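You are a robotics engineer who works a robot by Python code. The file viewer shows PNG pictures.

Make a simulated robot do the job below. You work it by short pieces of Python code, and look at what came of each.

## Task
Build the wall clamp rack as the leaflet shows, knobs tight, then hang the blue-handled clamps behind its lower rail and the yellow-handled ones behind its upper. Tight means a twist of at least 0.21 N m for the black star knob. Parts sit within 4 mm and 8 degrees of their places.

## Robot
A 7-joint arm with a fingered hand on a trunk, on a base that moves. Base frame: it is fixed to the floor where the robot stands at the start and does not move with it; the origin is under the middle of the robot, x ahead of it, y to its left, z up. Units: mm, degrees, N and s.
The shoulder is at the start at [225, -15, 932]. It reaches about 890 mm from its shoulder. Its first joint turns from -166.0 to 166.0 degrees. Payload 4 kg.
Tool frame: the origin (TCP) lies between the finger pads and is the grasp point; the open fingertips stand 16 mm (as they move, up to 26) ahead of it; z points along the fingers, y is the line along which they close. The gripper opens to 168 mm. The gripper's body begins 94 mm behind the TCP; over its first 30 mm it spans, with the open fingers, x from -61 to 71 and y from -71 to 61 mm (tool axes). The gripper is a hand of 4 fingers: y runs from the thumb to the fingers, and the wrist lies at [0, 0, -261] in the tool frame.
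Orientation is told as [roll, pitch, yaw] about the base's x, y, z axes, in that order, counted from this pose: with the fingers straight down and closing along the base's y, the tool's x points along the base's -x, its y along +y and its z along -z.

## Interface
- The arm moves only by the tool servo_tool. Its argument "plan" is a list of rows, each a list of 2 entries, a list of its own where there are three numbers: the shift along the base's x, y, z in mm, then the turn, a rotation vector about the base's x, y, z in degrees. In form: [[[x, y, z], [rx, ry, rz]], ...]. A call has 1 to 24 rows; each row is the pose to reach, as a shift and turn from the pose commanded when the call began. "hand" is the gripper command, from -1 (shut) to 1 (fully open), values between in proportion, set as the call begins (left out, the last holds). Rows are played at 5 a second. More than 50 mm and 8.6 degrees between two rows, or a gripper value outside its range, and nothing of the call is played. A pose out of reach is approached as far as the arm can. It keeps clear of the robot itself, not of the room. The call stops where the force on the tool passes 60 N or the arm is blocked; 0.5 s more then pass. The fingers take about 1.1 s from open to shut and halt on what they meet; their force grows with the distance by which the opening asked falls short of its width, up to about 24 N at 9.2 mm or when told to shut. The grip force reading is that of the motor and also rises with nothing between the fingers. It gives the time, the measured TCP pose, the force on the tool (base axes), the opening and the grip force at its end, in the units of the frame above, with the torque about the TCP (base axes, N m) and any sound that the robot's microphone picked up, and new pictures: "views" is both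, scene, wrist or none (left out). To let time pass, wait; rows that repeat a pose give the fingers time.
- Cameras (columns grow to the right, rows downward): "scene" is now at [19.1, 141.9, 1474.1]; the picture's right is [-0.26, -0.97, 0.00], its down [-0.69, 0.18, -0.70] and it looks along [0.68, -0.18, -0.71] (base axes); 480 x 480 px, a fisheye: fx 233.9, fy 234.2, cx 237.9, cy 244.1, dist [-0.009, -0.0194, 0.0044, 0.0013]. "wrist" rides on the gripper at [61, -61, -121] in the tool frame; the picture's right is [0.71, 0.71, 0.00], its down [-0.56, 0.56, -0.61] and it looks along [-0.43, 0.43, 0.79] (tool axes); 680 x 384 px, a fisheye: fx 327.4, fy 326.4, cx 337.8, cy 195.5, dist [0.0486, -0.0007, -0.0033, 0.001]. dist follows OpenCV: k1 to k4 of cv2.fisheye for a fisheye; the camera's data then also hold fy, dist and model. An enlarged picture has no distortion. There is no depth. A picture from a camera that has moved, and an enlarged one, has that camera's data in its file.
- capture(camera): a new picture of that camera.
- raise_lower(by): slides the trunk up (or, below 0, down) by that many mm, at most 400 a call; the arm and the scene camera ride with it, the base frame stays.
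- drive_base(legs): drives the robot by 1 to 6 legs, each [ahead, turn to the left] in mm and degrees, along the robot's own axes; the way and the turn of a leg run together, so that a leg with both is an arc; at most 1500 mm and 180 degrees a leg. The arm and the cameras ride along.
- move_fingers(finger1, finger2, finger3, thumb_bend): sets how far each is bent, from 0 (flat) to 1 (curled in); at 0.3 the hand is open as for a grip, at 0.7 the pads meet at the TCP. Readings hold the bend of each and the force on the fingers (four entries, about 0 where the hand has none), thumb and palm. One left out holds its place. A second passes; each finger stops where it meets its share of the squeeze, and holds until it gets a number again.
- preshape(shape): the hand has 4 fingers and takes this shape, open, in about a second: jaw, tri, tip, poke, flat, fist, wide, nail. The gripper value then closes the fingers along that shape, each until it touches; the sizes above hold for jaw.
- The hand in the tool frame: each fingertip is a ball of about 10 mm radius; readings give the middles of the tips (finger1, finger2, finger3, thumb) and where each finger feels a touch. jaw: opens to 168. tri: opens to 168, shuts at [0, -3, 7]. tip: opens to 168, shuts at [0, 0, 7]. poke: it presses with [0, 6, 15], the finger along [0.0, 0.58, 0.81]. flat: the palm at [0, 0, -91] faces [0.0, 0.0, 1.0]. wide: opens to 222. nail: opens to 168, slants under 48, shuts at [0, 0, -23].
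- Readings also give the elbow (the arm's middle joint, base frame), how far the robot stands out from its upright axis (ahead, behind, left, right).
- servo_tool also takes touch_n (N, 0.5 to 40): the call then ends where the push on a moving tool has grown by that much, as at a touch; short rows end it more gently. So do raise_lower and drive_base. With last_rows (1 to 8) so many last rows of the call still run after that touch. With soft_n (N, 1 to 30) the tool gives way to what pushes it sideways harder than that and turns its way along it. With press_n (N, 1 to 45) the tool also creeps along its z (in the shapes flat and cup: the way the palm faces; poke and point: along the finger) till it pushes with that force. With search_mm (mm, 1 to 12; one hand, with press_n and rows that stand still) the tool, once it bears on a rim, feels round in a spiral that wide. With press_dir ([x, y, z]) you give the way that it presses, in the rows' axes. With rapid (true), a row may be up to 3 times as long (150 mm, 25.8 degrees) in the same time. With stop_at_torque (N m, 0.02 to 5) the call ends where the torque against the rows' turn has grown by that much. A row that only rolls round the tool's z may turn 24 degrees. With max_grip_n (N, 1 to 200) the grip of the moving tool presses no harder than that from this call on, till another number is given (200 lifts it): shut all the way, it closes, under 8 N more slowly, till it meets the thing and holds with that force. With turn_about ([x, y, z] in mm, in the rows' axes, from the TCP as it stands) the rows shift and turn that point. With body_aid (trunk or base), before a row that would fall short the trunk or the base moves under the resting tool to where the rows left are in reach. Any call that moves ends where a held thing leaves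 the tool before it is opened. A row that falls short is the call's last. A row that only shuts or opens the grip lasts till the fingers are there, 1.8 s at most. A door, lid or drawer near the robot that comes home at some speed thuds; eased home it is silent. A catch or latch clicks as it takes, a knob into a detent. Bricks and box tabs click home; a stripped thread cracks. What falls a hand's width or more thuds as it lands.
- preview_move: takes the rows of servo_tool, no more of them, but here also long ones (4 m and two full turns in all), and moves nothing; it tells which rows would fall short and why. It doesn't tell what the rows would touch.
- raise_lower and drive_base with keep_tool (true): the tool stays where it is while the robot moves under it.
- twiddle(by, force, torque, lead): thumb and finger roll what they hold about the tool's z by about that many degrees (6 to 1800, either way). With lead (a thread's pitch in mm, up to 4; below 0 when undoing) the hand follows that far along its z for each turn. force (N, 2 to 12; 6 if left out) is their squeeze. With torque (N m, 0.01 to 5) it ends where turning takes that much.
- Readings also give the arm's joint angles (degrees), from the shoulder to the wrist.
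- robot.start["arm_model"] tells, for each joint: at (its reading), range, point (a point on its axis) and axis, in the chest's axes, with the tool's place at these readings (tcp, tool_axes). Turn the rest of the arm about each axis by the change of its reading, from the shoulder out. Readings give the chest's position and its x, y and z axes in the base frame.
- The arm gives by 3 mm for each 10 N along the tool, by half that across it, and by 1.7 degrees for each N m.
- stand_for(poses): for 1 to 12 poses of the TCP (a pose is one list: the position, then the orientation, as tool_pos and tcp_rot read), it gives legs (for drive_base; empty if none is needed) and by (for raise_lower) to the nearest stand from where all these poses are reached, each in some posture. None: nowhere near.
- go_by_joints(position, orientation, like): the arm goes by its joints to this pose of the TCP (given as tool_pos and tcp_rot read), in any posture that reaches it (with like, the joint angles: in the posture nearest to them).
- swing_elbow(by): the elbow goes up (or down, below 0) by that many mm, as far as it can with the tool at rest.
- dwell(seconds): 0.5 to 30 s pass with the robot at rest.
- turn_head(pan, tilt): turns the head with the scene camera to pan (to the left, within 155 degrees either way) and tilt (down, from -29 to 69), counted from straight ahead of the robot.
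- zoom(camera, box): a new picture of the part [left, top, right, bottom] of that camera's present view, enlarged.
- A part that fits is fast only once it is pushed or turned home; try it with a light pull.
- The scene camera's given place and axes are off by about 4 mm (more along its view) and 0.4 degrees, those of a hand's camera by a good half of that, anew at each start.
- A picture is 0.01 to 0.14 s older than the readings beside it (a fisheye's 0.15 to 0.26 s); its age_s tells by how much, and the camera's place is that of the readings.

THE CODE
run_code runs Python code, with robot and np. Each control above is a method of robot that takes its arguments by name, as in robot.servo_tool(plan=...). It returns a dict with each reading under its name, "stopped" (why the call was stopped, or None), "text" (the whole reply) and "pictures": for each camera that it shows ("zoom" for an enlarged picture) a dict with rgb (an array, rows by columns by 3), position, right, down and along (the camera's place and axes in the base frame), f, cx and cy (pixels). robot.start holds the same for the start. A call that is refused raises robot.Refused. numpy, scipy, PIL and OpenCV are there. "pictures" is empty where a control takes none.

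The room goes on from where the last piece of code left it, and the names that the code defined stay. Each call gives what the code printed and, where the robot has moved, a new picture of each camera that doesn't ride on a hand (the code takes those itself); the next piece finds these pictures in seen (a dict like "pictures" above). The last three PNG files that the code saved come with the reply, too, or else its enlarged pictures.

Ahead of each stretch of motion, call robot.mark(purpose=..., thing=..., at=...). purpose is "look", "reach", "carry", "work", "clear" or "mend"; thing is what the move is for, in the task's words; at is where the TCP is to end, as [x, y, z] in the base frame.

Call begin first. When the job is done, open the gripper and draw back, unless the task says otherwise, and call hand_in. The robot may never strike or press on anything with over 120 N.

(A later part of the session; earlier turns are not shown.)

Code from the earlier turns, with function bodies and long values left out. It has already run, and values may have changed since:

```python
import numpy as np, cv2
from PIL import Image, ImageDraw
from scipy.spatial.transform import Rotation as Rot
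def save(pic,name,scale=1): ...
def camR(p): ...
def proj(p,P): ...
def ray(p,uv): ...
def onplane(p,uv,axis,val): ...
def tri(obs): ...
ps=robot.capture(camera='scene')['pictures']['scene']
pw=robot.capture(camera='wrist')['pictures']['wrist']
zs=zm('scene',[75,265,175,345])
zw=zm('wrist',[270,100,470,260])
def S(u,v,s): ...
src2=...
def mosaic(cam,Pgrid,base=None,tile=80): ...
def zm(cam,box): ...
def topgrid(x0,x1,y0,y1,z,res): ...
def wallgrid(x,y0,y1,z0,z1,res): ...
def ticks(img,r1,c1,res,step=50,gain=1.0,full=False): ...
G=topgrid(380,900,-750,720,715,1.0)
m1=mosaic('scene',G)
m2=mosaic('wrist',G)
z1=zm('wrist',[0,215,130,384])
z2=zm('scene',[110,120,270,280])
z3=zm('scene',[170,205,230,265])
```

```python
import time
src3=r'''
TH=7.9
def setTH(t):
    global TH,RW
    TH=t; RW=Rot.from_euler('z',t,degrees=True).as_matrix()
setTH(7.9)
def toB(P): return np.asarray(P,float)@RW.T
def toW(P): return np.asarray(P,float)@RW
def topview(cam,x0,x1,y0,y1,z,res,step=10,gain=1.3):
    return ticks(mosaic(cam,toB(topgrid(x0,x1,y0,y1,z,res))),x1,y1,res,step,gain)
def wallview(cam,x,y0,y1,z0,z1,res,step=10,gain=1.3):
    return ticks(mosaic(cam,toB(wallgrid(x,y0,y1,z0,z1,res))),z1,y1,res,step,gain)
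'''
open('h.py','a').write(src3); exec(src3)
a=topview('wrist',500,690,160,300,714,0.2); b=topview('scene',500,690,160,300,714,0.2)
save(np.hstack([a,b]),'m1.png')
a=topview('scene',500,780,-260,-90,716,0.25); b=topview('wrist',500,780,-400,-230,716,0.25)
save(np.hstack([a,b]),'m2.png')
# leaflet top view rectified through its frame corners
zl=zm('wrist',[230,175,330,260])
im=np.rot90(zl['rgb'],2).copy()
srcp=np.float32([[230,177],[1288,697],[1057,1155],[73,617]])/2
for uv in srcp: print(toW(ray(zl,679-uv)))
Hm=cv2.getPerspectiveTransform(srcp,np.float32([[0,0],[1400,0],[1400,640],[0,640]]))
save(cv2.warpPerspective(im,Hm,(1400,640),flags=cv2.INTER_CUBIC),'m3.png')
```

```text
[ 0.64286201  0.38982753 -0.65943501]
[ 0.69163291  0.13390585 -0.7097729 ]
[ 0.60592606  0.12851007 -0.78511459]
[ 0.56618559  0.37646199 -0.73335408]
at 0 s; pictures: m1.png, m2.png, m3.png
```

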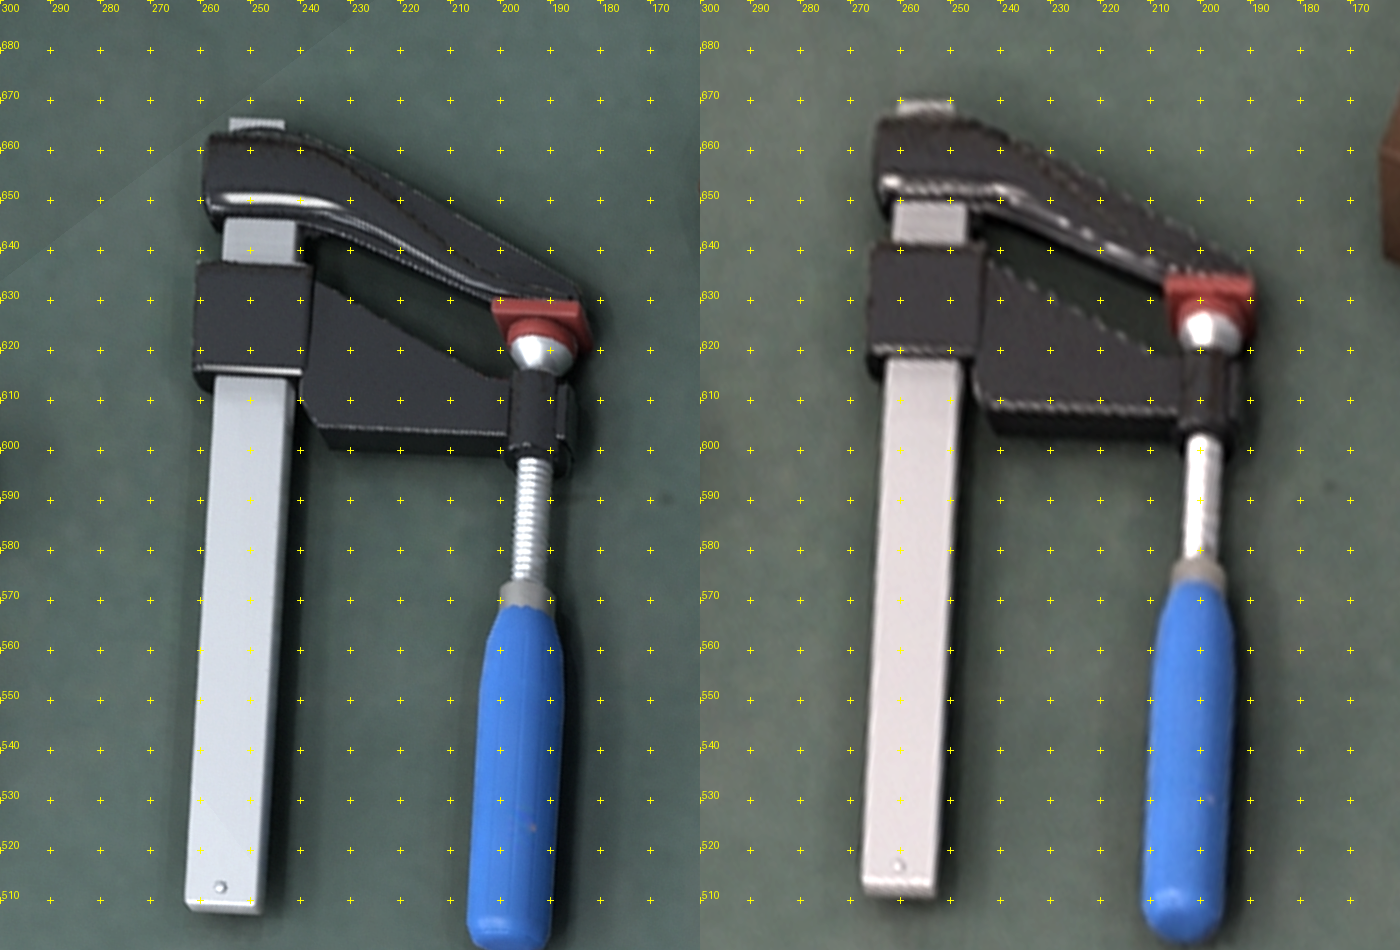

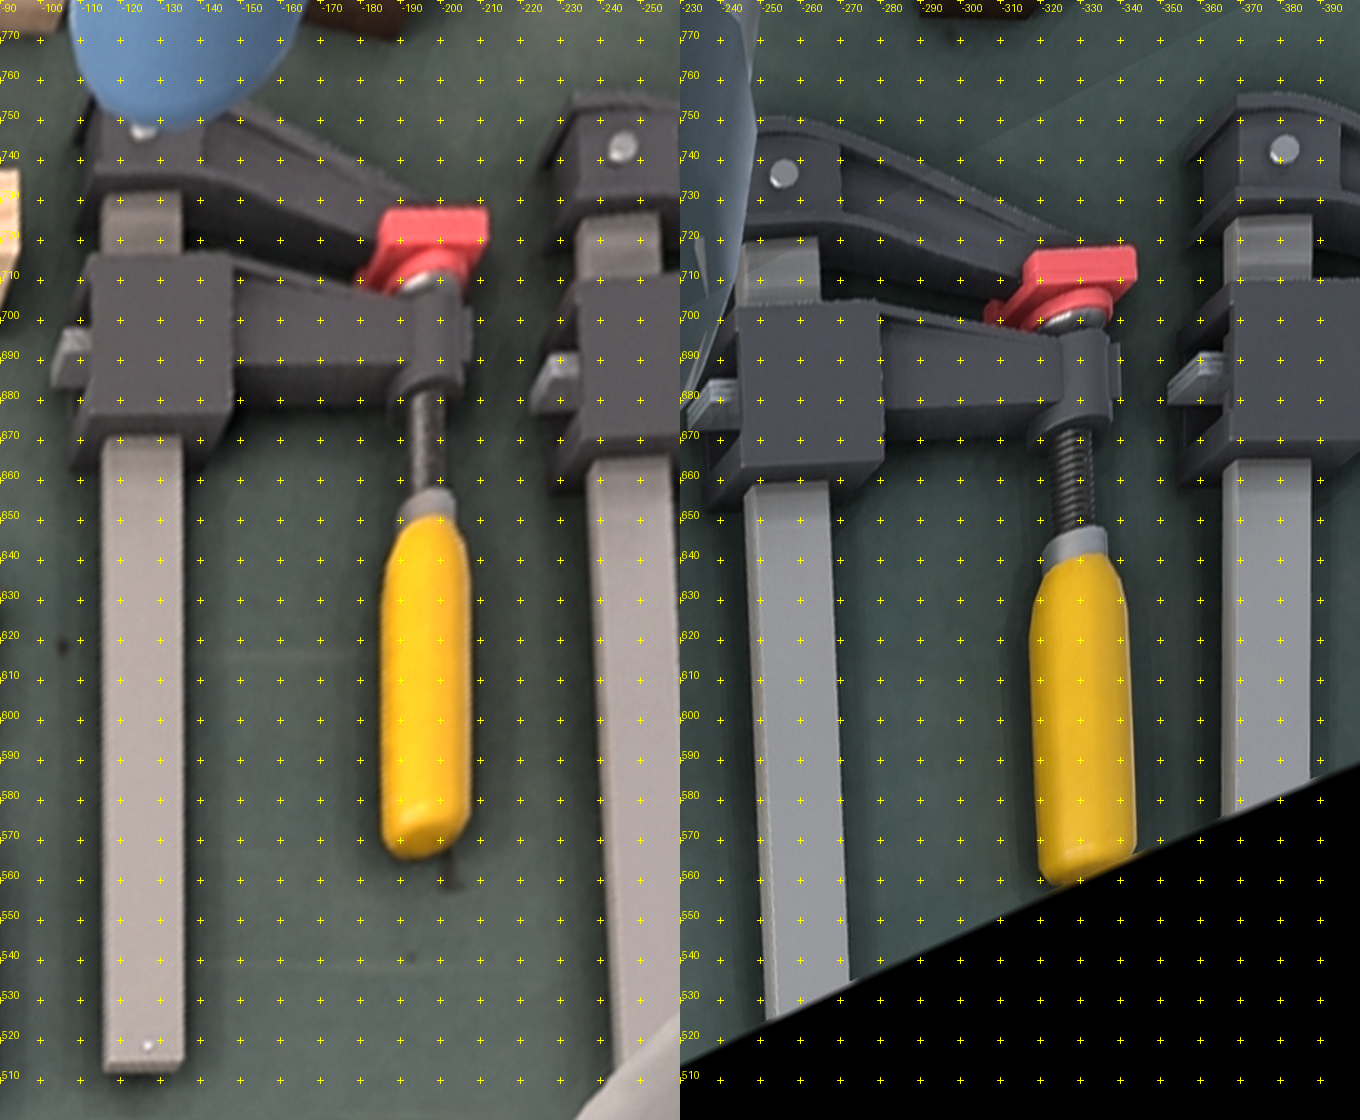

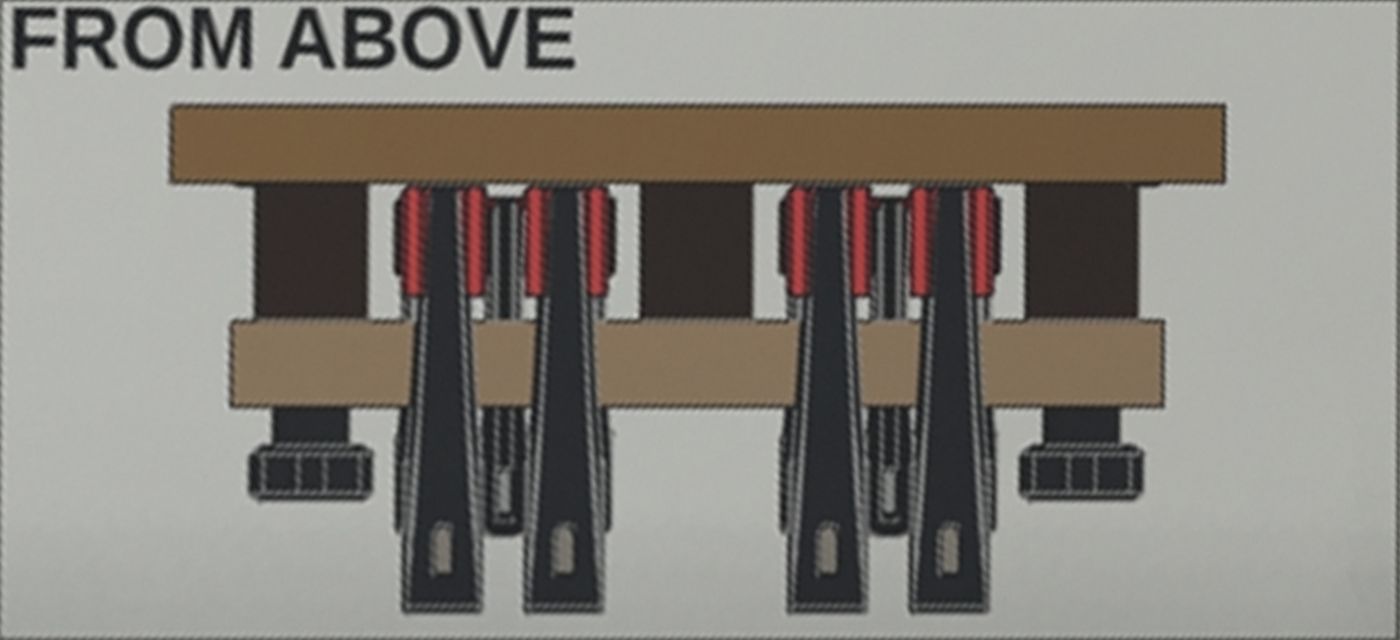

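```python
src4=r'''
def onW(p,uv,axis,val):
    d=toW(ray(p,uv)); o=toW(p['position']); t=(val-o[axis])/d[...,axis]
    return o+d*np.asarray(t)[...,None]
AM=robot.start['arm_model']
R0=np.diag([-1.,1,-1])
def rpy2R(r): return Rot.from_euler('xyz',r,degrees=True).as_matrix()@R0
def R2rpy(R): return Rot.from_matrix(R@R0).as_euler('xyz',degrees=True)
_pt=np.array(AM['point'],float); _ax=np.array(AM['axis'],float); _ax/=np.linalg.norm(_ax,axis=1)[:,None]
_at=np.array(AM['at']); QR=np.array(AM['range'])
def _rod(a,t):
    K=np.array([[0,-a[2],a[1]],[a[2],0,-a[0]],[-a[1],a[0],0]]); return np.eye(3)+np.sin(t)*K+(1-np.cos(t))*K@K
def fk(q):
    R=np.eye(3); t=np.zeros(3); P=[];A=[]
    for i in range(7):
        P.append(R@_pt[i]+t); A.append(R@_ax[i])
        Ri=_rod(_ax[i],np.radians(q[i]-_at[i])); t=t+R@(_pt[i]-Ri@_pt[i]); R=R@Ri
    return R@np.array(AM['tcp'])+t, R@np.array(AM['tool_axes']).T, np.array(P), np.array(A)
'''
open('h.py','a').write(src4); exec(src4)
for n,uv in [('stud R base',(385,488)),('stud M base',(620,536)),('corner',(143,612)),('screw',(246,576)),('screw mid',(602,225)),('ledge',(460,458)),('ledge',(395,440))]:
    print(n,onW(z1,S(*uv,1.3),0,969).round(1), onW(z1,S(*uv,1.3),0,940).round(1))
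print('screw mid scene',onW(z2,S(637,418,2),0,969).round(1),onW(z2,S(637,418,2),0,940).round(1))
np.set_printoptions(precision=1,suppress=True,linewidth=150)
print(fk(np.zeros(7)))
print(fk(np.array([0,0,0,90,0,0,0])))
# floor map from the scene camera
G=toB(topgrid(-500,1300,-1300,1300,0,2.0))
uv=proj(ps,G); m=cv2.remap(ps['rgb'],uv[...,0].astype('f4'),uv[...,1].astype('f4'),cv2.INTER_CUBIC)
save(ticks(m,1300,1300,2.0,100),'m1.png')
save(zm('scene',[180,280,440,480]),'m2.png',2)
```

```text
stud R base [ 969.  -102.8 1113.3] [ 940.   -95.7 1120.7]
stud M base [ 969.    -3.4 1114. ] [ 9.4000e+02 -5.0000e-01  1.1213e+03]
corner [ 969.  -136.7 1170.3] [ 940.  -128.2 1175.3]
screw [ 969.  -118.6 1153.8] [ 940.  -110.8 1159.4]
screw mid [ 969.  -118.4  962.3] [ 940.  -110.6  976.1]
ledge [ 969.   -87.1 1095.2] [ 940.   -80.7 1103.3]
ledge [ 969.  -114.9 1093.5] [ 940.  -107.3 1101.7]
screw mid scene [ 969.  -107.8  960.9] [ 940.  -100.1  976.9]
(array([226. ,  -0.2, 809.6]), array([[-0., -1., -0.],
       [ 1., -0., -0.],
       [ 0., -0.,  1.]]), array([[  60. ,   -0.1, -159.7],
       [ 226. ,   -0.1,  -79.7],
       [ 226. ,   -0.1,    0.1],
       [ 261.9,   -0.1,  262.4],
       [ 226. ,   -0.1,  473.8],
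       [ 226. ,   -0.1,  548.8],
       [ 226. ,   -0.1,  618.8]]), array([[ 0.,  0., -1.],
       [ 0.,  0., -1.],
       [-0.,  1.,  0.],
       [-0.,  1.,  0.],
       [ 1.,  0.,  0.],
       [-0.,  1.,  0.],
       [-0., -0.,  1.]]))
(array([809.1,  -0.1, 298.3]), array([[ 0., -0.,  1.],
       [ 1., -0., -0.],
       [ 0.,  1.,  0.]]), array([[  60. ,   -0.1, -159.7],
       [ 226. ,   -0.1,  -79.7],
       [ 226. ,   -0.1,    0.1],
       [ 261.9,   -0.1,  262.4],
       [ 473.4,   -0.1,  298.3],
       [ 548.3,   -0.1,  298.3],
       [ 618.3,   -0.1,  298.3]]), array([[ 0.,  0., -1.],
       [ 0.,  0., -1.],
       [-0.,  1.,  0.],
       [-0.,  1.,  0.],
       [ 0.,  0., -1.],
       [ 0.,  1.,  0.],
       [ 1., -0.,  0.]]))
at 0 s; pictures: m1.png, m2.png
```

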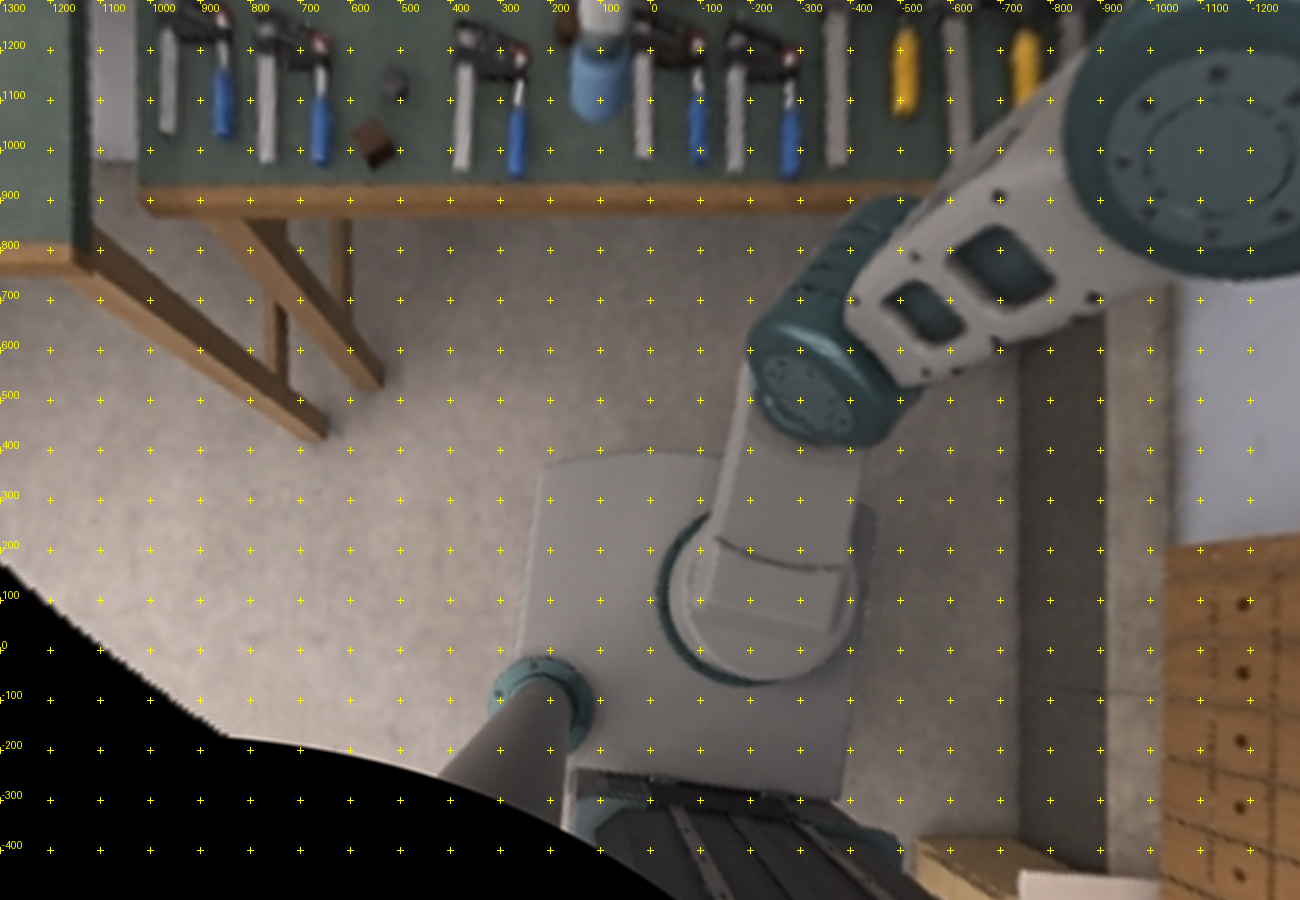

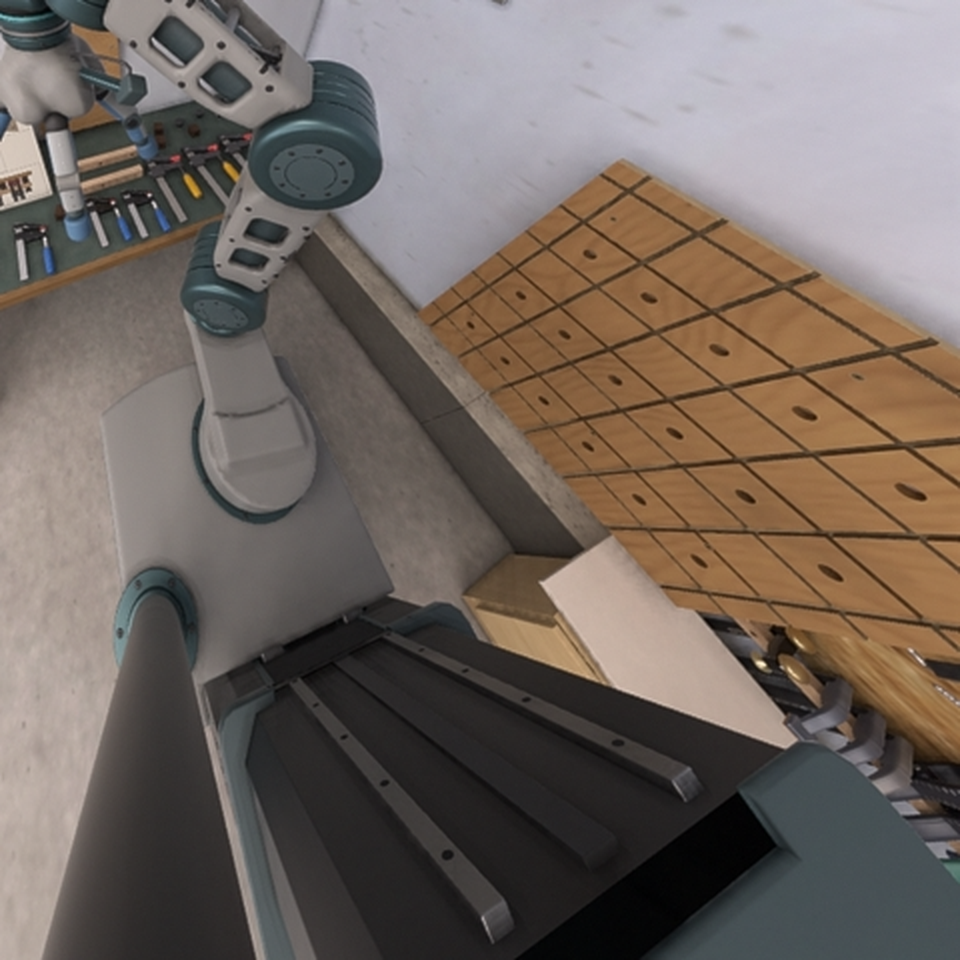

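```python
src5=r'''
from scipy.optimize import least_squares
def frame(z,x=None,y=None):
    z=np.array(z,float); z/=np.linalg.norm(z)
    if x is not None:
        x=np.array(x,float); x-=z*(x@z); x/=np.linalg.norm(x); y=np.cross(z,x)
    else:
        y=np.array(y,float); y-=z*(y@z); y/=np.linalg.norm(y); x=np.cross(y,z)
    return np.array([x,y,z]).T
def Rz(d): return Rot.from_euler('z',d,degrees=True).as_matrix()
def Ry(d): return Rot.from_euler('y',d,degrees=True).as_matrix()
def Rx(d): return Rot.from_euler('x',d,degrees=True).as_matrix()
def ik(p,R,stand,q0=None,tries=6,seed=0,wreg=1.0):
    """p,R in W; stand=(X',Y',heading in W,chest z)"""
    Rc=Rz(stand[2]); pc=Rc.T@(np.array(p,float)-[stand[0],stand[1],stand[3]]); Rr=Rc.T@R
    mid=QR.mean(1); half=(QR[:,1]-QR[:,0])/2
    rng=np.random.default_rng(seed); best=None
    def res(q):
        a,b,_,_=fk(q)
        return np.r_[(a-pc),Rot.from_matrix(b@Rr.T).as_rotvec()*300,wreg*((q-mid)/half)**3]
    for k in range(tries):
        q=np.array(q0,float) if (k==0 and q0 is not None) else mid+half*rng.uniform(-.6,.6,7)
        r=least_squares(res,np.clip(q,QR[:,0]+.01,QR[:,1]-.01),bounds=(QR[:,0],QR[:,1]),max_nfev=60)
        e=np.linalg.norm(r.fun[:6]); m=np.min(np.minimum(r.x-QR[:,0],QR[:,1]-r.x))
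        sc=(-e if e>1 else m)
        if best is None or sc>best[0]: best=(sc,r.x)
    return best
'''
open('h.py','a').write(src5); exec(src5)
c,s=np.cos(np.radians(45)),np.sin(np.radians(45))
T={}
for n,p in [('S2',(650,140,716)),('S5',(805,-300,716)),('S6',(783,-540,716)),('stL',(920,95,820)),('stU',(920,-95,1120))]:
    T[n]=(p,frame((c,0,-s),x=(1,0,1)))
T['S1']=((535,350,716),Rz(-45)@frame((c,0,-s),x=(1,0,1)))
for n,p in [('K1',(600,330,716)),('K4',(875,-365,716))]: T[n]=(p,frame((0,0,-1),x=(1,0,0)))
for n,p in [('kL',(880,95,820)),('kU',(880,-95,1120))]: T[n]=(p,frame((1,0,0),x=(0,0,1)))
al=np.radians(25); ca,sa=np.cos(al),np.sin(al)
for n,p in [('B1',(670,560,716)),('Y4',(730,-500,716))]: T[n]=(p,frame((0,-sa,-ca),y=(-1,0,0)))
for n,p in [('hL',(875,65,865)),('hR',(875,-65,865)),('hU',(875,-60,1170)),('hU2',(875,-60,1330))]: T[n]=(p,frame((sa,ca,0),y=(0,0,-1)))
t0=time.time()
for st in [(200,-28,0,1012),(250,-28,0,1012),(250,-150,0,1012),(250,-28,0,900)]:
    print(st)
    for n,(p,R) in T.items():
        sc,q=ik(p,R,st,tries=3); print('  ',n,round(sc,1),q.round(0))
print(time.time()-t0)
```

```text
(200, -28, 0, 1012)
   S2 14.8 [-111.  107.   42.  132.    4.  -39.   95.]
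   S5 37.3 [ 83. -62.  50. 110. -16. -22.  69.]
   S6 47.3 [ 72. -15.  66.  75. -37.   8.  49.]
   stL 38.9 [ 25. -60.  35. 108.  24.  -2. 118.]
   stU 57.3 [ 28. -30.   1.  90.   2.  44.  90.]
   S1 9.1 [ -53.  -39.   56.  100.   47.   49. -163.]
   K1 40.2 [-87.  57.  39. 107.  -0.  34. 120.]
   K4 41.4 [28.  0. 71. 43. -0. 65. 61.]
   kL 10.7 [ -29.   25.   62.  131.  -19. -104.   72.]
   kU 26.9 [-47.  96.  12. 119. -57. -26.  56.]
   B1 -89.2 [ -58.   -6.   78.   33.   36.   76. -152.]
   Y4 48.4 [  6.  40.  56.  80.  19.  25. 124.]
   hL 6.1 [ 71. -64.  83.  54. -78. -13. 134.]
   hR -15.0 [ 79. -57. 102.  12. -84.  -2. 157.]
   hU -12.7 [  77.  -56.   63.   19.  -84.    0. -172.]
   hU2 -40.0 [  58.  -32.   46.   16.  -84.   -1. -152.]
(250, -28, 0, 1012)
   S2 4.9 [  17. -122.   46.  142.   43.    4. -164.]
   S5 31.3 [ -7.  80.  51. 116. -42.  -2.  22.]
   S6 45.5 [ 76. -15.  62.  85. -38.   6.  43.]
   stL 34.8 [ 35. -78.  33. 112.  29.  -1. 124.]
   stU 48.4 [ 35. -43.  -7.  99.   7.  43.  90.]
   S1 16.8 [ -55.  -43.   55.  103.   44.   52. -155.]
   K1 41.3 [-105.   74.   40.  106.   -0.   35.  121.]
   K4 59.9 [29.  3. 58. 69. -0. 53. 58.]
   kL 13.2 [ -59.   61.   61.  130.    9. -102.   99.]
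   kU 21.4 [  79. -106.    5.  126.   34.  -35.  111.]
   B1 -72.4 [ -60.   -7.   77.   35.   37.   78. -149.]
   Y4 30.9 [ 62. -34.  47.  99.  23.  20. 141.]
   hL 5.4 [ 84. -77.  80.  62. -79. -14. 129.]
   hR -13.8 [ 95. -74. 104.   7. -84.  -1. 159.]
   hU -10.8 [  93.  -73.   62.   20.  -84.    1. -172.]
   hU2 -30.8 [  72.  -48.   44.   17.  -84.    0. -152.]
(250, -150, 0, 1012)
   S2 19.3 [-121.   82.   45.  128.   30.  -27.  135.]
   S5 23.9 [ 88. -92.  45. 123.   3. -33.  94.]
   S6 44.1 [ 95. -53.  53. 103. -29. -11.  51.]
   stL 41.4 [ 12. -65.  37. 106.  35.   5. 130.]
   stU 50.0 [ 20. -50.  -5.  97.  29.  44.  91.]
   S1 -33.9 [ -70.  -24.   66.   78.   56.   55. -172.]
   K1 38.0 [-104.   60.   51.   82.   -0.   46.  134.]
   K4 62.5 [-0. 29. 50. 84. -0. 45. 62.]
   kL 19.4 [-77.  73.  68. 115. -55. -96.  35.]
   kU 20.6 [  61. -114.   12.  121.   62.  -24.  127.]
   B1 -144.6 [ -64.   -3.   82.   23.   21.   78. -134.]
   Y4 33.7 [ -3.  44.  40. 113.  19.   9. 134.]
   hL 14.2 [ 73. -82.  75.  72. -70. -28. 128.]
   hR 4.8 [ 84. -76.  80.  62. -79. -13. 129.]
   hU 8.3 [ 68. -58.  29.  83. -76.  -6. 158.]
   hU2 7.4 [  65.  -55.   37.   28.  -77.    6. -155.]
(250, -28, 0, 900)
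   S2 8.6 [-129.  118.   16.  138.    8.  -19.  100.]
   S5 28.6 [ 95. -74.  28. 118. -15.  -9.  72.]
   S6 44.9 [ 81. -22.  45.  88. -39.  16.  52.]
   stL 35.0 [ 30. -72.  15. 112.  29.  14. 115.]
   stU 48.6 [ 12.   2.  -4.  71. -25.  66. 103.]
   S1 0.0 [ -60.  -38.   37.  109.   58.   60. -172.]
   K1 35.5 [-95.  63.  19. 111.  -0.  49. 122.]
   K4 48.0 [30.  2. 46. 67. -0. 67. 59.]
   kL 2.1 [  76. -133.   58.   94.   73.  -28.  147.]
   kU 24.8 [ 61. -88. -16. 122.  28. -14.  97.]
   B1 -88.3 [ -60.   -7.   61.   46.   41.   81. -153.]
   Y4 43.7 [ 32.   9.  29. 103.  22.  29. 126.]
   hL 6.5 [ 82. -75.  59.  78. -77. -13. 135.]
   hR -10.6 [101. -80.  90.   9. -84.  -1. 171.]
   hU -21.8 [  79.  -57.   49.   19.  -84.    1. -158.]
   hU2 -65.7 [  52.  -22.   35.   13.  -84.   -5. -137.]
24.996150493621826
at 0 s; pictures: none, as the robot has not moved
```

```python
src6=r'''
ST={'r':robot.start}
LOG=[]
def upd(r):
    if 'tool_pos' in r: ST['r']=r
    return r
def cur():
    r=ST['r']; return toW(r['tool_pos']), RW.T@rpy2R(r['tcp_rot'])
def stand():
    r=ST['r']; c=toW(r['chest position']); return (c[0],c[1],r['robot x, y, heading'][2]-TH,c[2])
def mark(purpose,thing,at): robot.mark(purpose=purpose,thing=thing,at=[float(v) for v in toB(at)])
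def show(r=None):
    r=r or ST['r']; p=toW(r['tool_pos']); R=RW.T@rpy2R(r['tcp_rot'])
    print('t',r['clock'],'stop:',r['stopped'],'| W',p.round(1),'z',np.array2string(R[:,2],precision=3),'x',np.array2string(R[:,0],precision=3),'| F',toW(r['contact_force']).round(1),'T',np.array2string(toW(r['wrist_torque']),precision=2))
    print('   w',r['grip_width'],'gf',r['gripper_force'],'bend',r['bend'],'ff',r['finger forces'],'q',np.round(r['joint angles']))
    print('   tips',r['fingertips'])
    known={'stopped','text','clock','tool_pos','tcp_rot','contact_force','wrist_torque','grip_width','gripper_force','shape','bend','finger forces','fingertips','joint angles','elbow','trunk travel left (down, up)','robot x, y, heading','stands out','chest position','chest axes','head pan, tilt','pictures','arm_model'}
    ex={k:v for k,v in r.items() if k not in known}
    if ex: print('   ',ex)
'''
open('h.py','a').write(src6); exec(src6)
V={'w0':pw,'s0':ps,'w0_board':z1,'s0_a':z2,'s0_b':z3,'s0_left':zs,'w0_left':zw}
robot.mark(purpose='reach',thing='spacer',at=[495,220,1166])
r=upd(robot.drive_base(legs=[[180,7.9]])); print(r['text']); print(stand())
pw=robot.capture(camera='wrist')['pictures']['wrist']; save(pw,'w.png',1.5)
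```

```text
clock: 1.9
tool_pos: [496.3, 217.8, 1164.8]
tcp_rot: [0.0, 0.1, 7.8]
contact_force: [0.2, 0.2, -0.2]
wrist_torque: [-0.03, -0.04, -0.01]
grip_width: 167.8
gripper_force: 0.1
shape: jaw
bend: [0.3, 0.3, 0.3, 0.3]
finger forces: [0.1, 0.0, 0.1, 0.0, 0.0, 0.0]
fingertips: [[93.3, 0.4, 7.1], [0.4, 93.8, 7.1], [-91.8, -0.3, 7.3], [-0.2, -93.1, 6.3]]
joint angles: [5.1, -62.0, -15.4, 80.8, 0.0, 114.6, -33.1]
elbow: [391.8, -3.6, 1271.6]
trunk travel left (down, up): [-496.0, 94.0]
robot x, y, heading: [180.3, 12.2, 7.8]
stands out: [445.0, 258.0, 267.0, 267.0]
chest position: [179.8, 10.8, 1011.6]
chest axes: [[0.9909, 0.135, 0.0002], [-0.135, 0.9909, 0.0], [-0.0002, 0.0, 1.0]]
head pan, tilt: [-15.1, 45.3]
(np.float64(179.57800258744913), np.float64(-14.015027174505231), -0.10000000000000053, np.float64(1011.6))
at 2 s; pictures: scene, w.png
```

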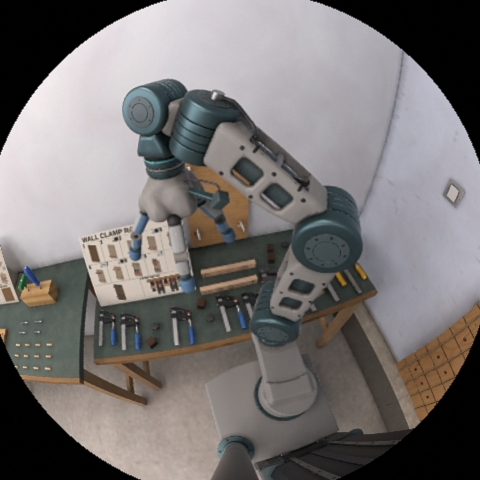

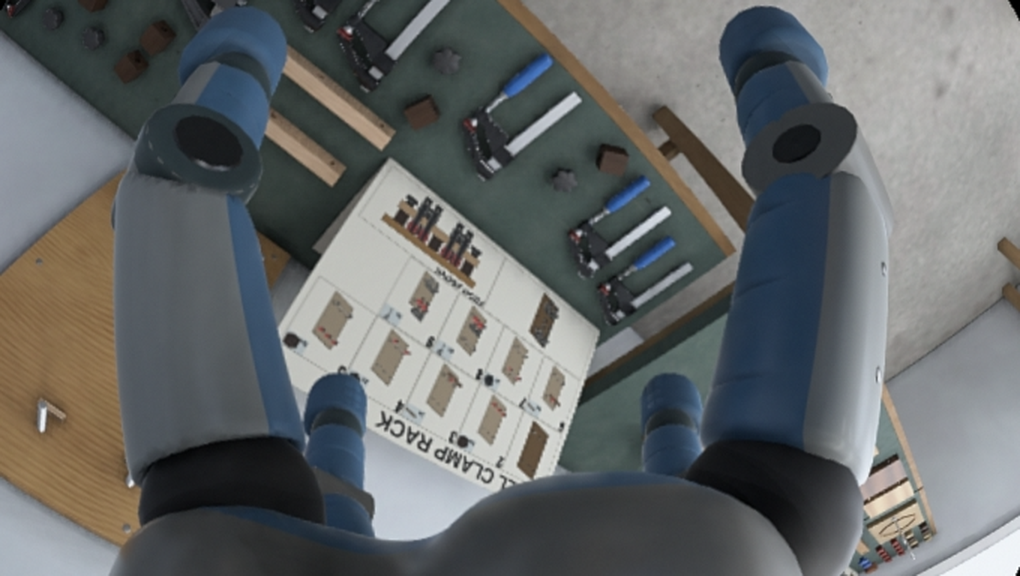

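```python
V['s1']=seen['scene']; V['w1']=pw
V['w1_board']=zm('wrist',[0,150,130,384]); save(V['w1_board'],'z1.png',1.3)
V['s1_board']=zm('scene',[180,180,260,260]); save(V['s1_board'],'z2.png',2)
a=topview('scene',480,1000,-620,620,716,0.9,50); b=topview('wrist',480,1000,-620,620,716,0.9,50)
save(np.vstack([a,b]),'m1.png')
```

```text
at 2 s; pictures: z1.png, z2.png, m1.png
```

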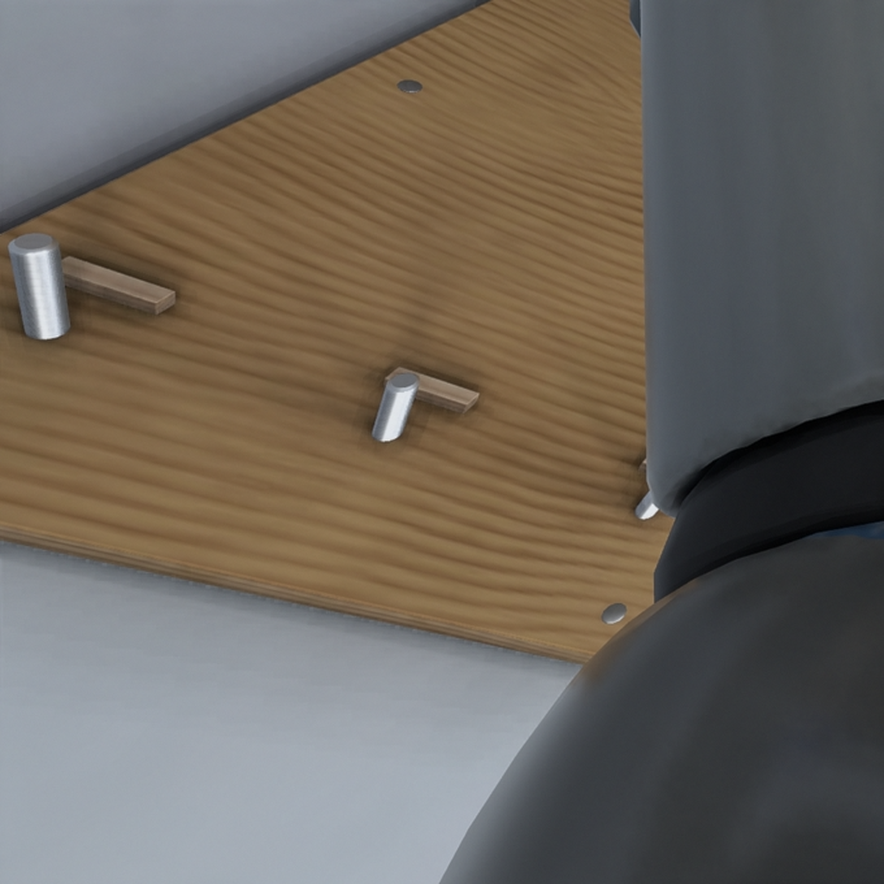

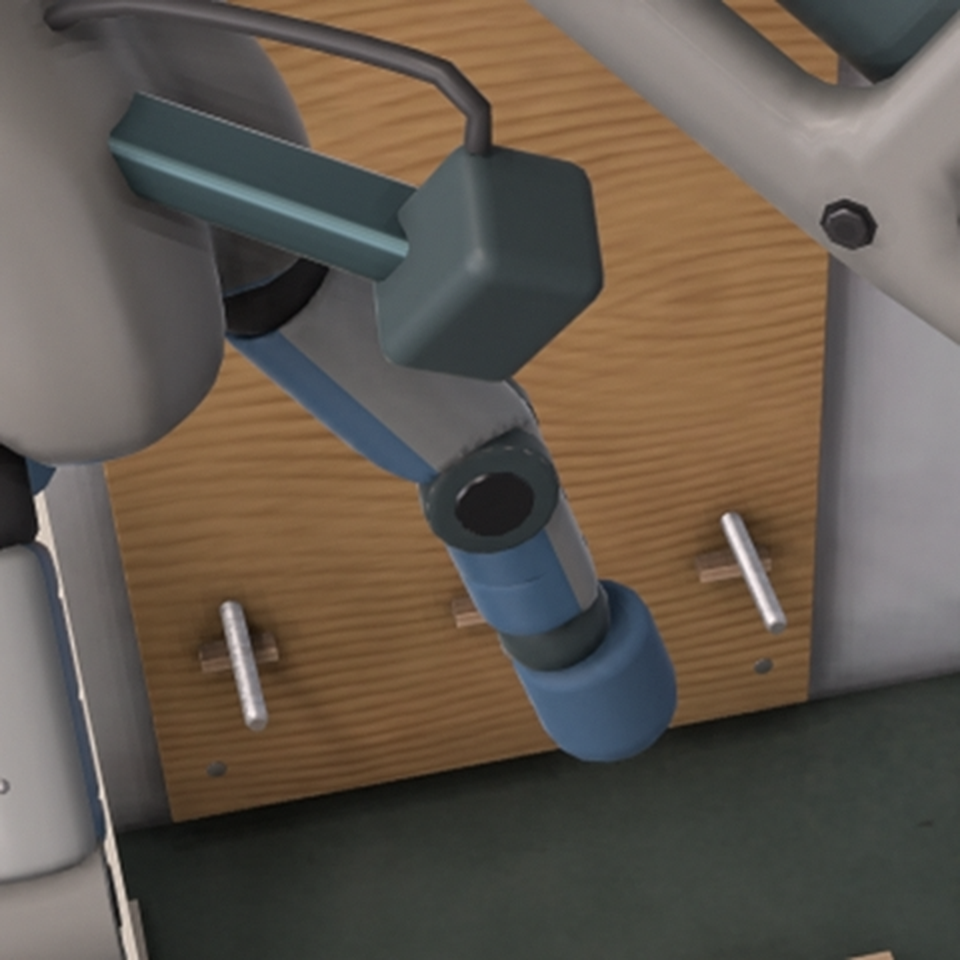

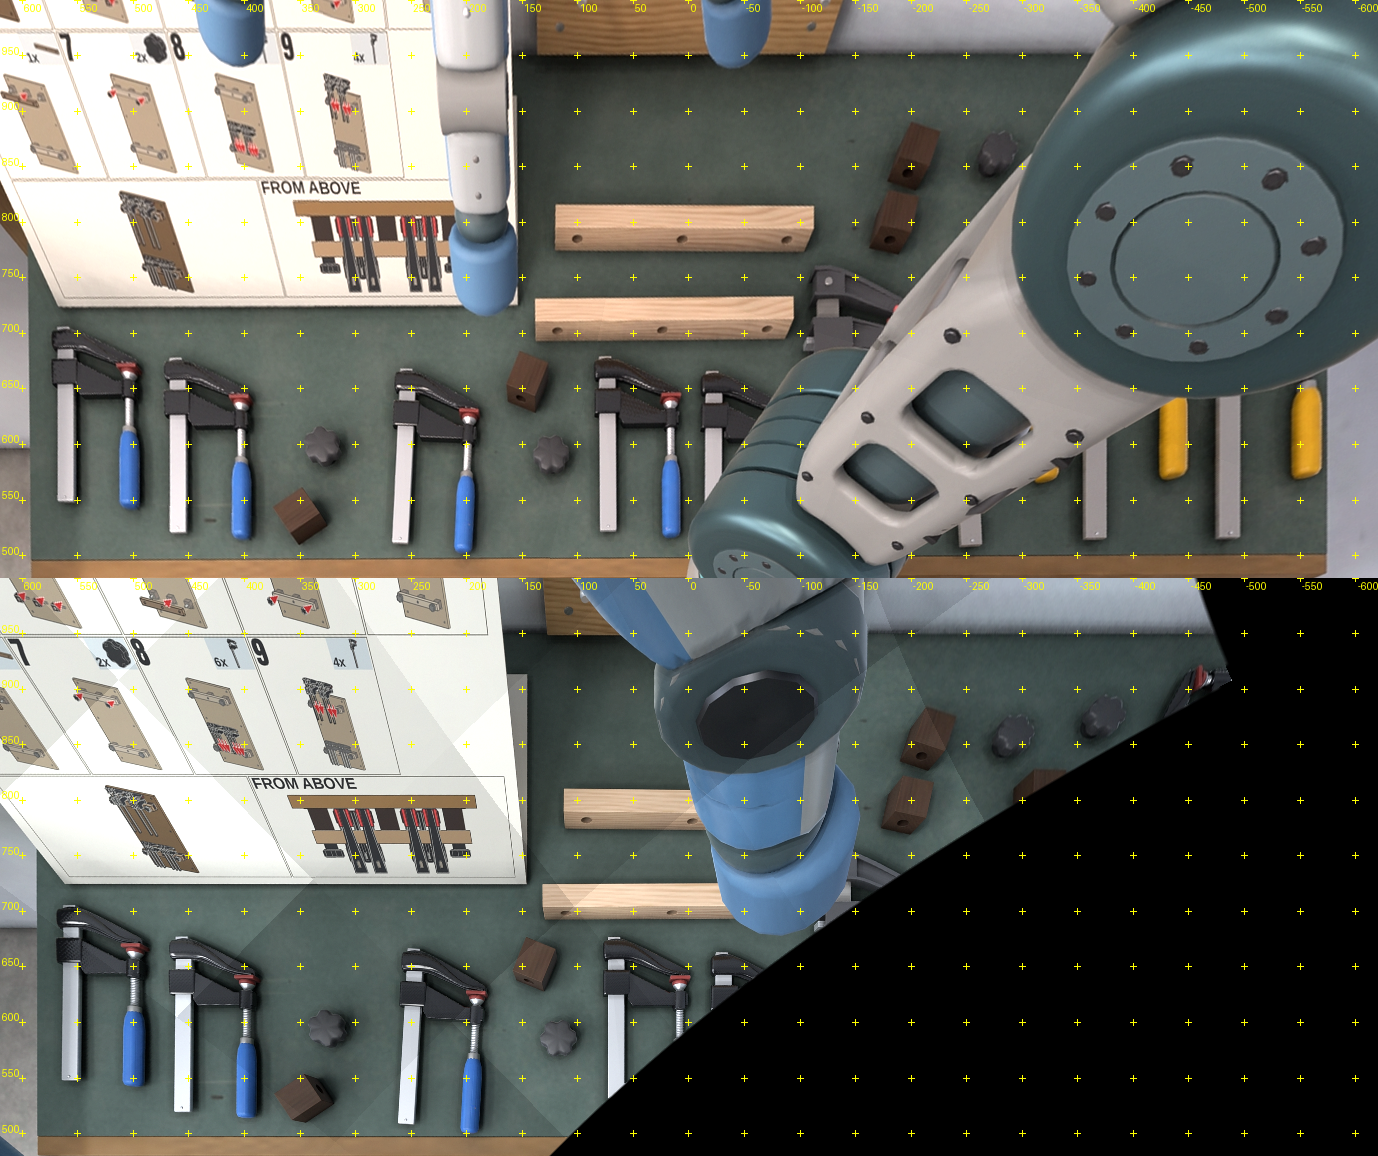

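```python
def triW(obs):
    X,e=tri(obs); return toW(X).round(1),np.round(e,1)
a,b=V['w0_board'],V['w1_board']
for n,u,v in [('R tip',(381,438),(34,242)),('M tip',(630,500),(403,381)),('R base',(386,486),(47,330)),('M base',(619,534),(386,435)),('screw mid',(602,225),(409,87)),('ledge R',(465,446),(175,292))]:
    print(n,triW([(a,S(*u,1.3)),(b,S(*v,1.3))]))
c=V['s1_board']
for X in (930,940,950):
    print(X,[onW(c,S(*uv,2),0,X).round(1) for uv in [(231,608),(731,519),(217,768),(763,666),(172,821),(808,699)]],[onW(c,S(*uv,2),0,X-64).round(1) for uv in [(257,721),(777,625)]])
```

```text
R tip (array([ 883.7,  -97.5, 1118.5]), array([0.6, 0.6]))
M tip (array([ 899.5,   -3. , 1117.3]), array([0.6, 0.6]))
R base (array([ 948.5,  -98.5, 1118.2]), array([0.7, 0.7]))
M base (array([ 954.7,   -3.3, 1117.1]), array([0.5, 0.5]))
screw mid (array([ 950.9, -114.3,  971. ]), array([0.7, 0.7]))
ledge R (array([ 928. ,  -80.5, 1101.9]), array([0.6, 0.6]))
930 [array([930. , 102.2, 837.8]), array([930. , -82.2, 838.3]), array([930. , 117. , 761.1]), array([930. , -95.8, 761.1]), array([930. , 137. , 737.9]), array([ 930. , -114.8,  738.6])] [array([866. , 102.1, 841.9]), array([866. , -80.9, 842. ])]
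940 [array([940. , 101.8, 829.1]), array([940. , -85.1, 829.6]), array([940. , 116.8, 751.3]), array([940. , -98.9, 751.4]), array([940. , 137.1, 727.8]), array([ 940. , -118.1,  728.5])] [array([876. , 101.7, 832.4]), array([876. , -84. , 832.6])]
950 [array([950. , 101.5, 820.4]), array([950. , -88. , 820.9]), array([950. , 116.6, 741.5]), array([ 950. , -102. ,  741.6]), array([950. , 137.2, 717.7]), array([ 950. , -121.4,  718.5])] [array([886. , 101.3, 822.9]), array([886. , -87.2, 823.1])]
at 2 s; pictures: none, as the robot has not moved
```

```python
V['w1_leaf']=zm('wrist',[170,90,420,340]); save(V['w1_leaf'],'z1.png',1.5)
V['s1_leaf']=zm('scene',[75,200,205,330]); save(V['s1_leaf'],'z2.png',2)
```

```text
at 2 s; pictures: z1.png, z2.png
```

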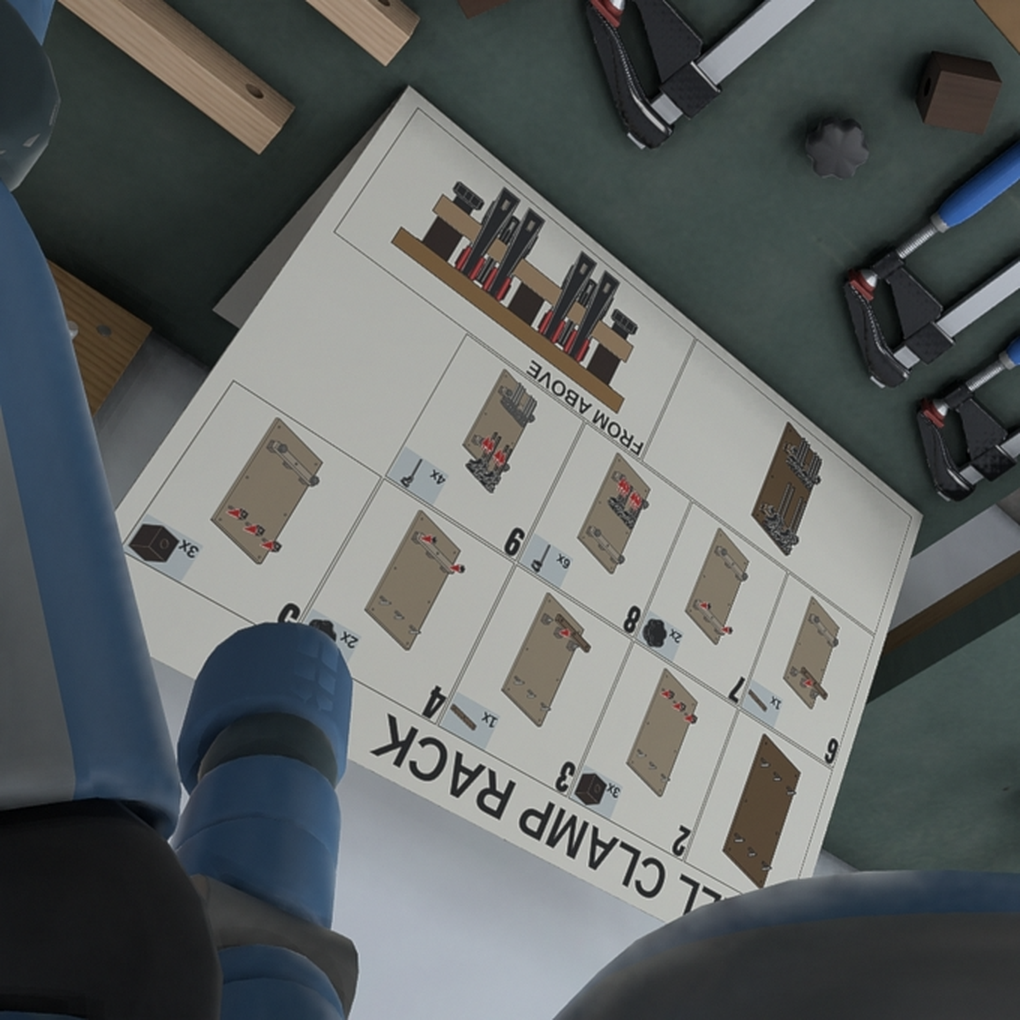

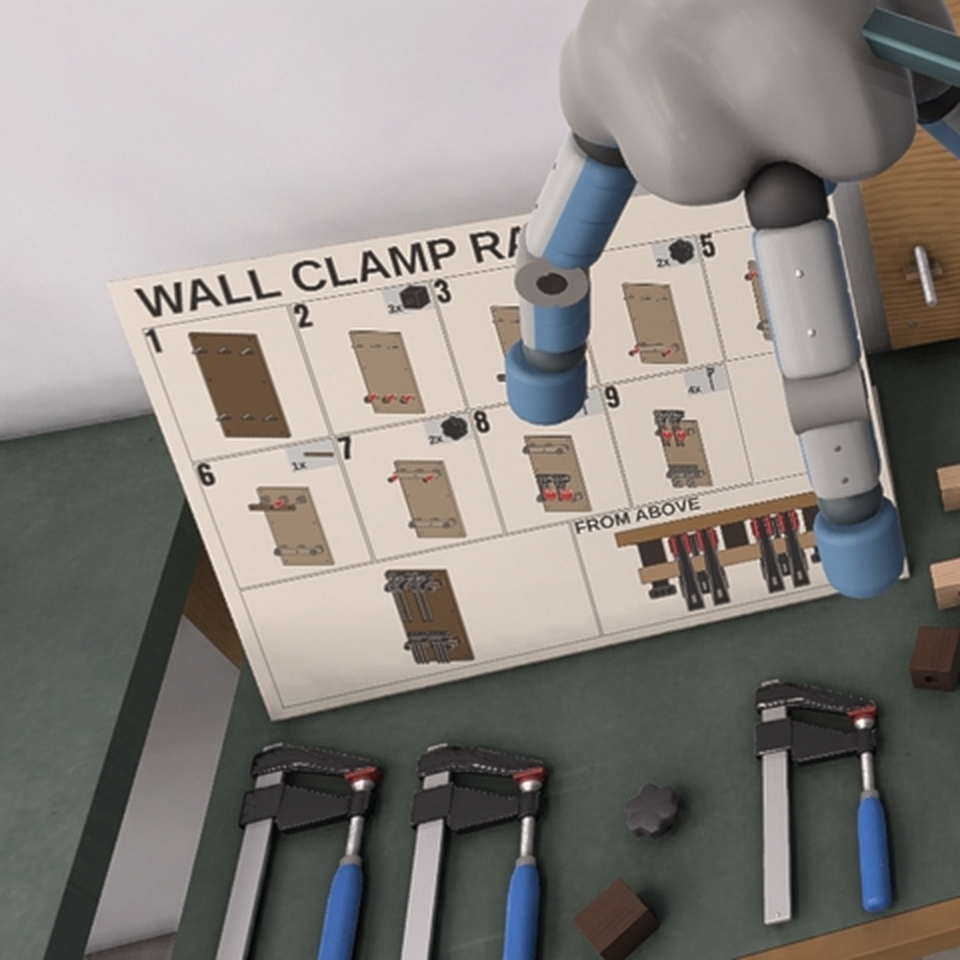

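```python
a,b=V['w1_leaf'],V['s1_leaf']
for n,u,v in [('bl',(922,515),(272,719)),('br',(410,87),(909,575)),('4/5/9 crossing',(385,478),(722,362)),('1/2/6/7',(738,709),(337,436)),('back r',(213,310),(875,387))]:
    print(n,triW([(a,S(*u,1.5)),(b,S(*v,2))]))
print(onW(a,S(410,87,1.5),2,703),onW(a,S(922,515,1.5),2,703),onW(a,S(213,310,1.5),2,701))
print(onW(b,S(272,719,2),2,703))
print(onW(b,S(107,282,2),1,573),onW(a,S(115,513,1.5),1,146.5),onW(a,S(238,328,1.5),1,146.5))
```

```text
bl (array([733.1, 574. , 702.6]), array([1.7, 1.7]))
br (array([729.2, 151.2, 710.2]), array([3.6, 3.6]))
4/5/9 crossing (array([843.5, 248.8, 841.2]), array([2.2, 2.2]))
1/2/6/7 (array([823.6, 483.2, 862.1]), array([0.6, 0.6]))
back r (array([947.5, 153.9, 676.3]), array([4.1, 4.1]))
[731.1 148.6 703. ] [731.4 571.8 703. ] [925.3 147.8 701. ]
[734.6 575.2 703. ]
[878.9 573.  966.6] [850.  146.5 938.4] [812.3 146.5 843.9]
at 2 s; pictures: none, as the robot has not moved
```

```python
V['s1_hand']=zm('scene',[120,160,260,300])
def overlay(pic,pts,rad,name,scale=2):
    im=Image.fromarray(pic['rgb']).resize((int(pic['rgb'].shape[1]*scale),int(pic['rgb'].shape[0]*scale)),Image.LANCZOS); d=ImageDraw.Draw(im)
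    for P in pts:
        B=toB(P); u=(proj(pic,B)+.5)*scale-.5; dep=(B-pic['position'])@pic['along']; rr=rad*pic['f']/dep*scale
        d.ellipse([u[0]-rr,u[1]-rr,u[0]+rr,u[1]+rr],outline=(255,255,0))
    im.save(name)
def tipsW():
    p,R=cur(); return p+np.array(ST['r']['fingertips'])@R.T
overlay(V['s1_hand'],tipsW(),10,'z1.png')
mark('look','finger range',cur()[0])
r=upd(robot.move_fingers(finger1=0.0,finger2=1.0,finger3=0.15,thumb_bend=0.45)); show()
z=zm('scene',[120,160,260,300]); overlay(z,tipsW(),10,'z2.png'); V['s1_hand2']=z
save(robot.capture(camera='wrist')['pictures']['wrist'],'w.png',1.5)
```

```text
t 3.1 stop: None | W [ 521.3  147.6 1164.7] z [-0.002  0.    -1.   ] x [-1.     0.002  0.002] | F [ 0.8 -0.7 -1.1] T [0.   0.01 0.  ]
   w 127.1 gf 0.1 bend [0.0, 0.47, 0.15, 0.44] ff [0.1, 0.1, 0.0, 0.0, 0.0, 0.0] q [  5. -62. -15.  81.   0. 115. -33.]
   tips [[126.1, 0.2, -14.5], [-0.2, 55.3, 14.6], [-112.5, 0.4, -4.1], [0.0, -62.8, 7.4]]
    {'mean force': [0.28, -0.02, -0.14]}
at 3 s; pictures: scene, z1.png, z2.png, w.png
```

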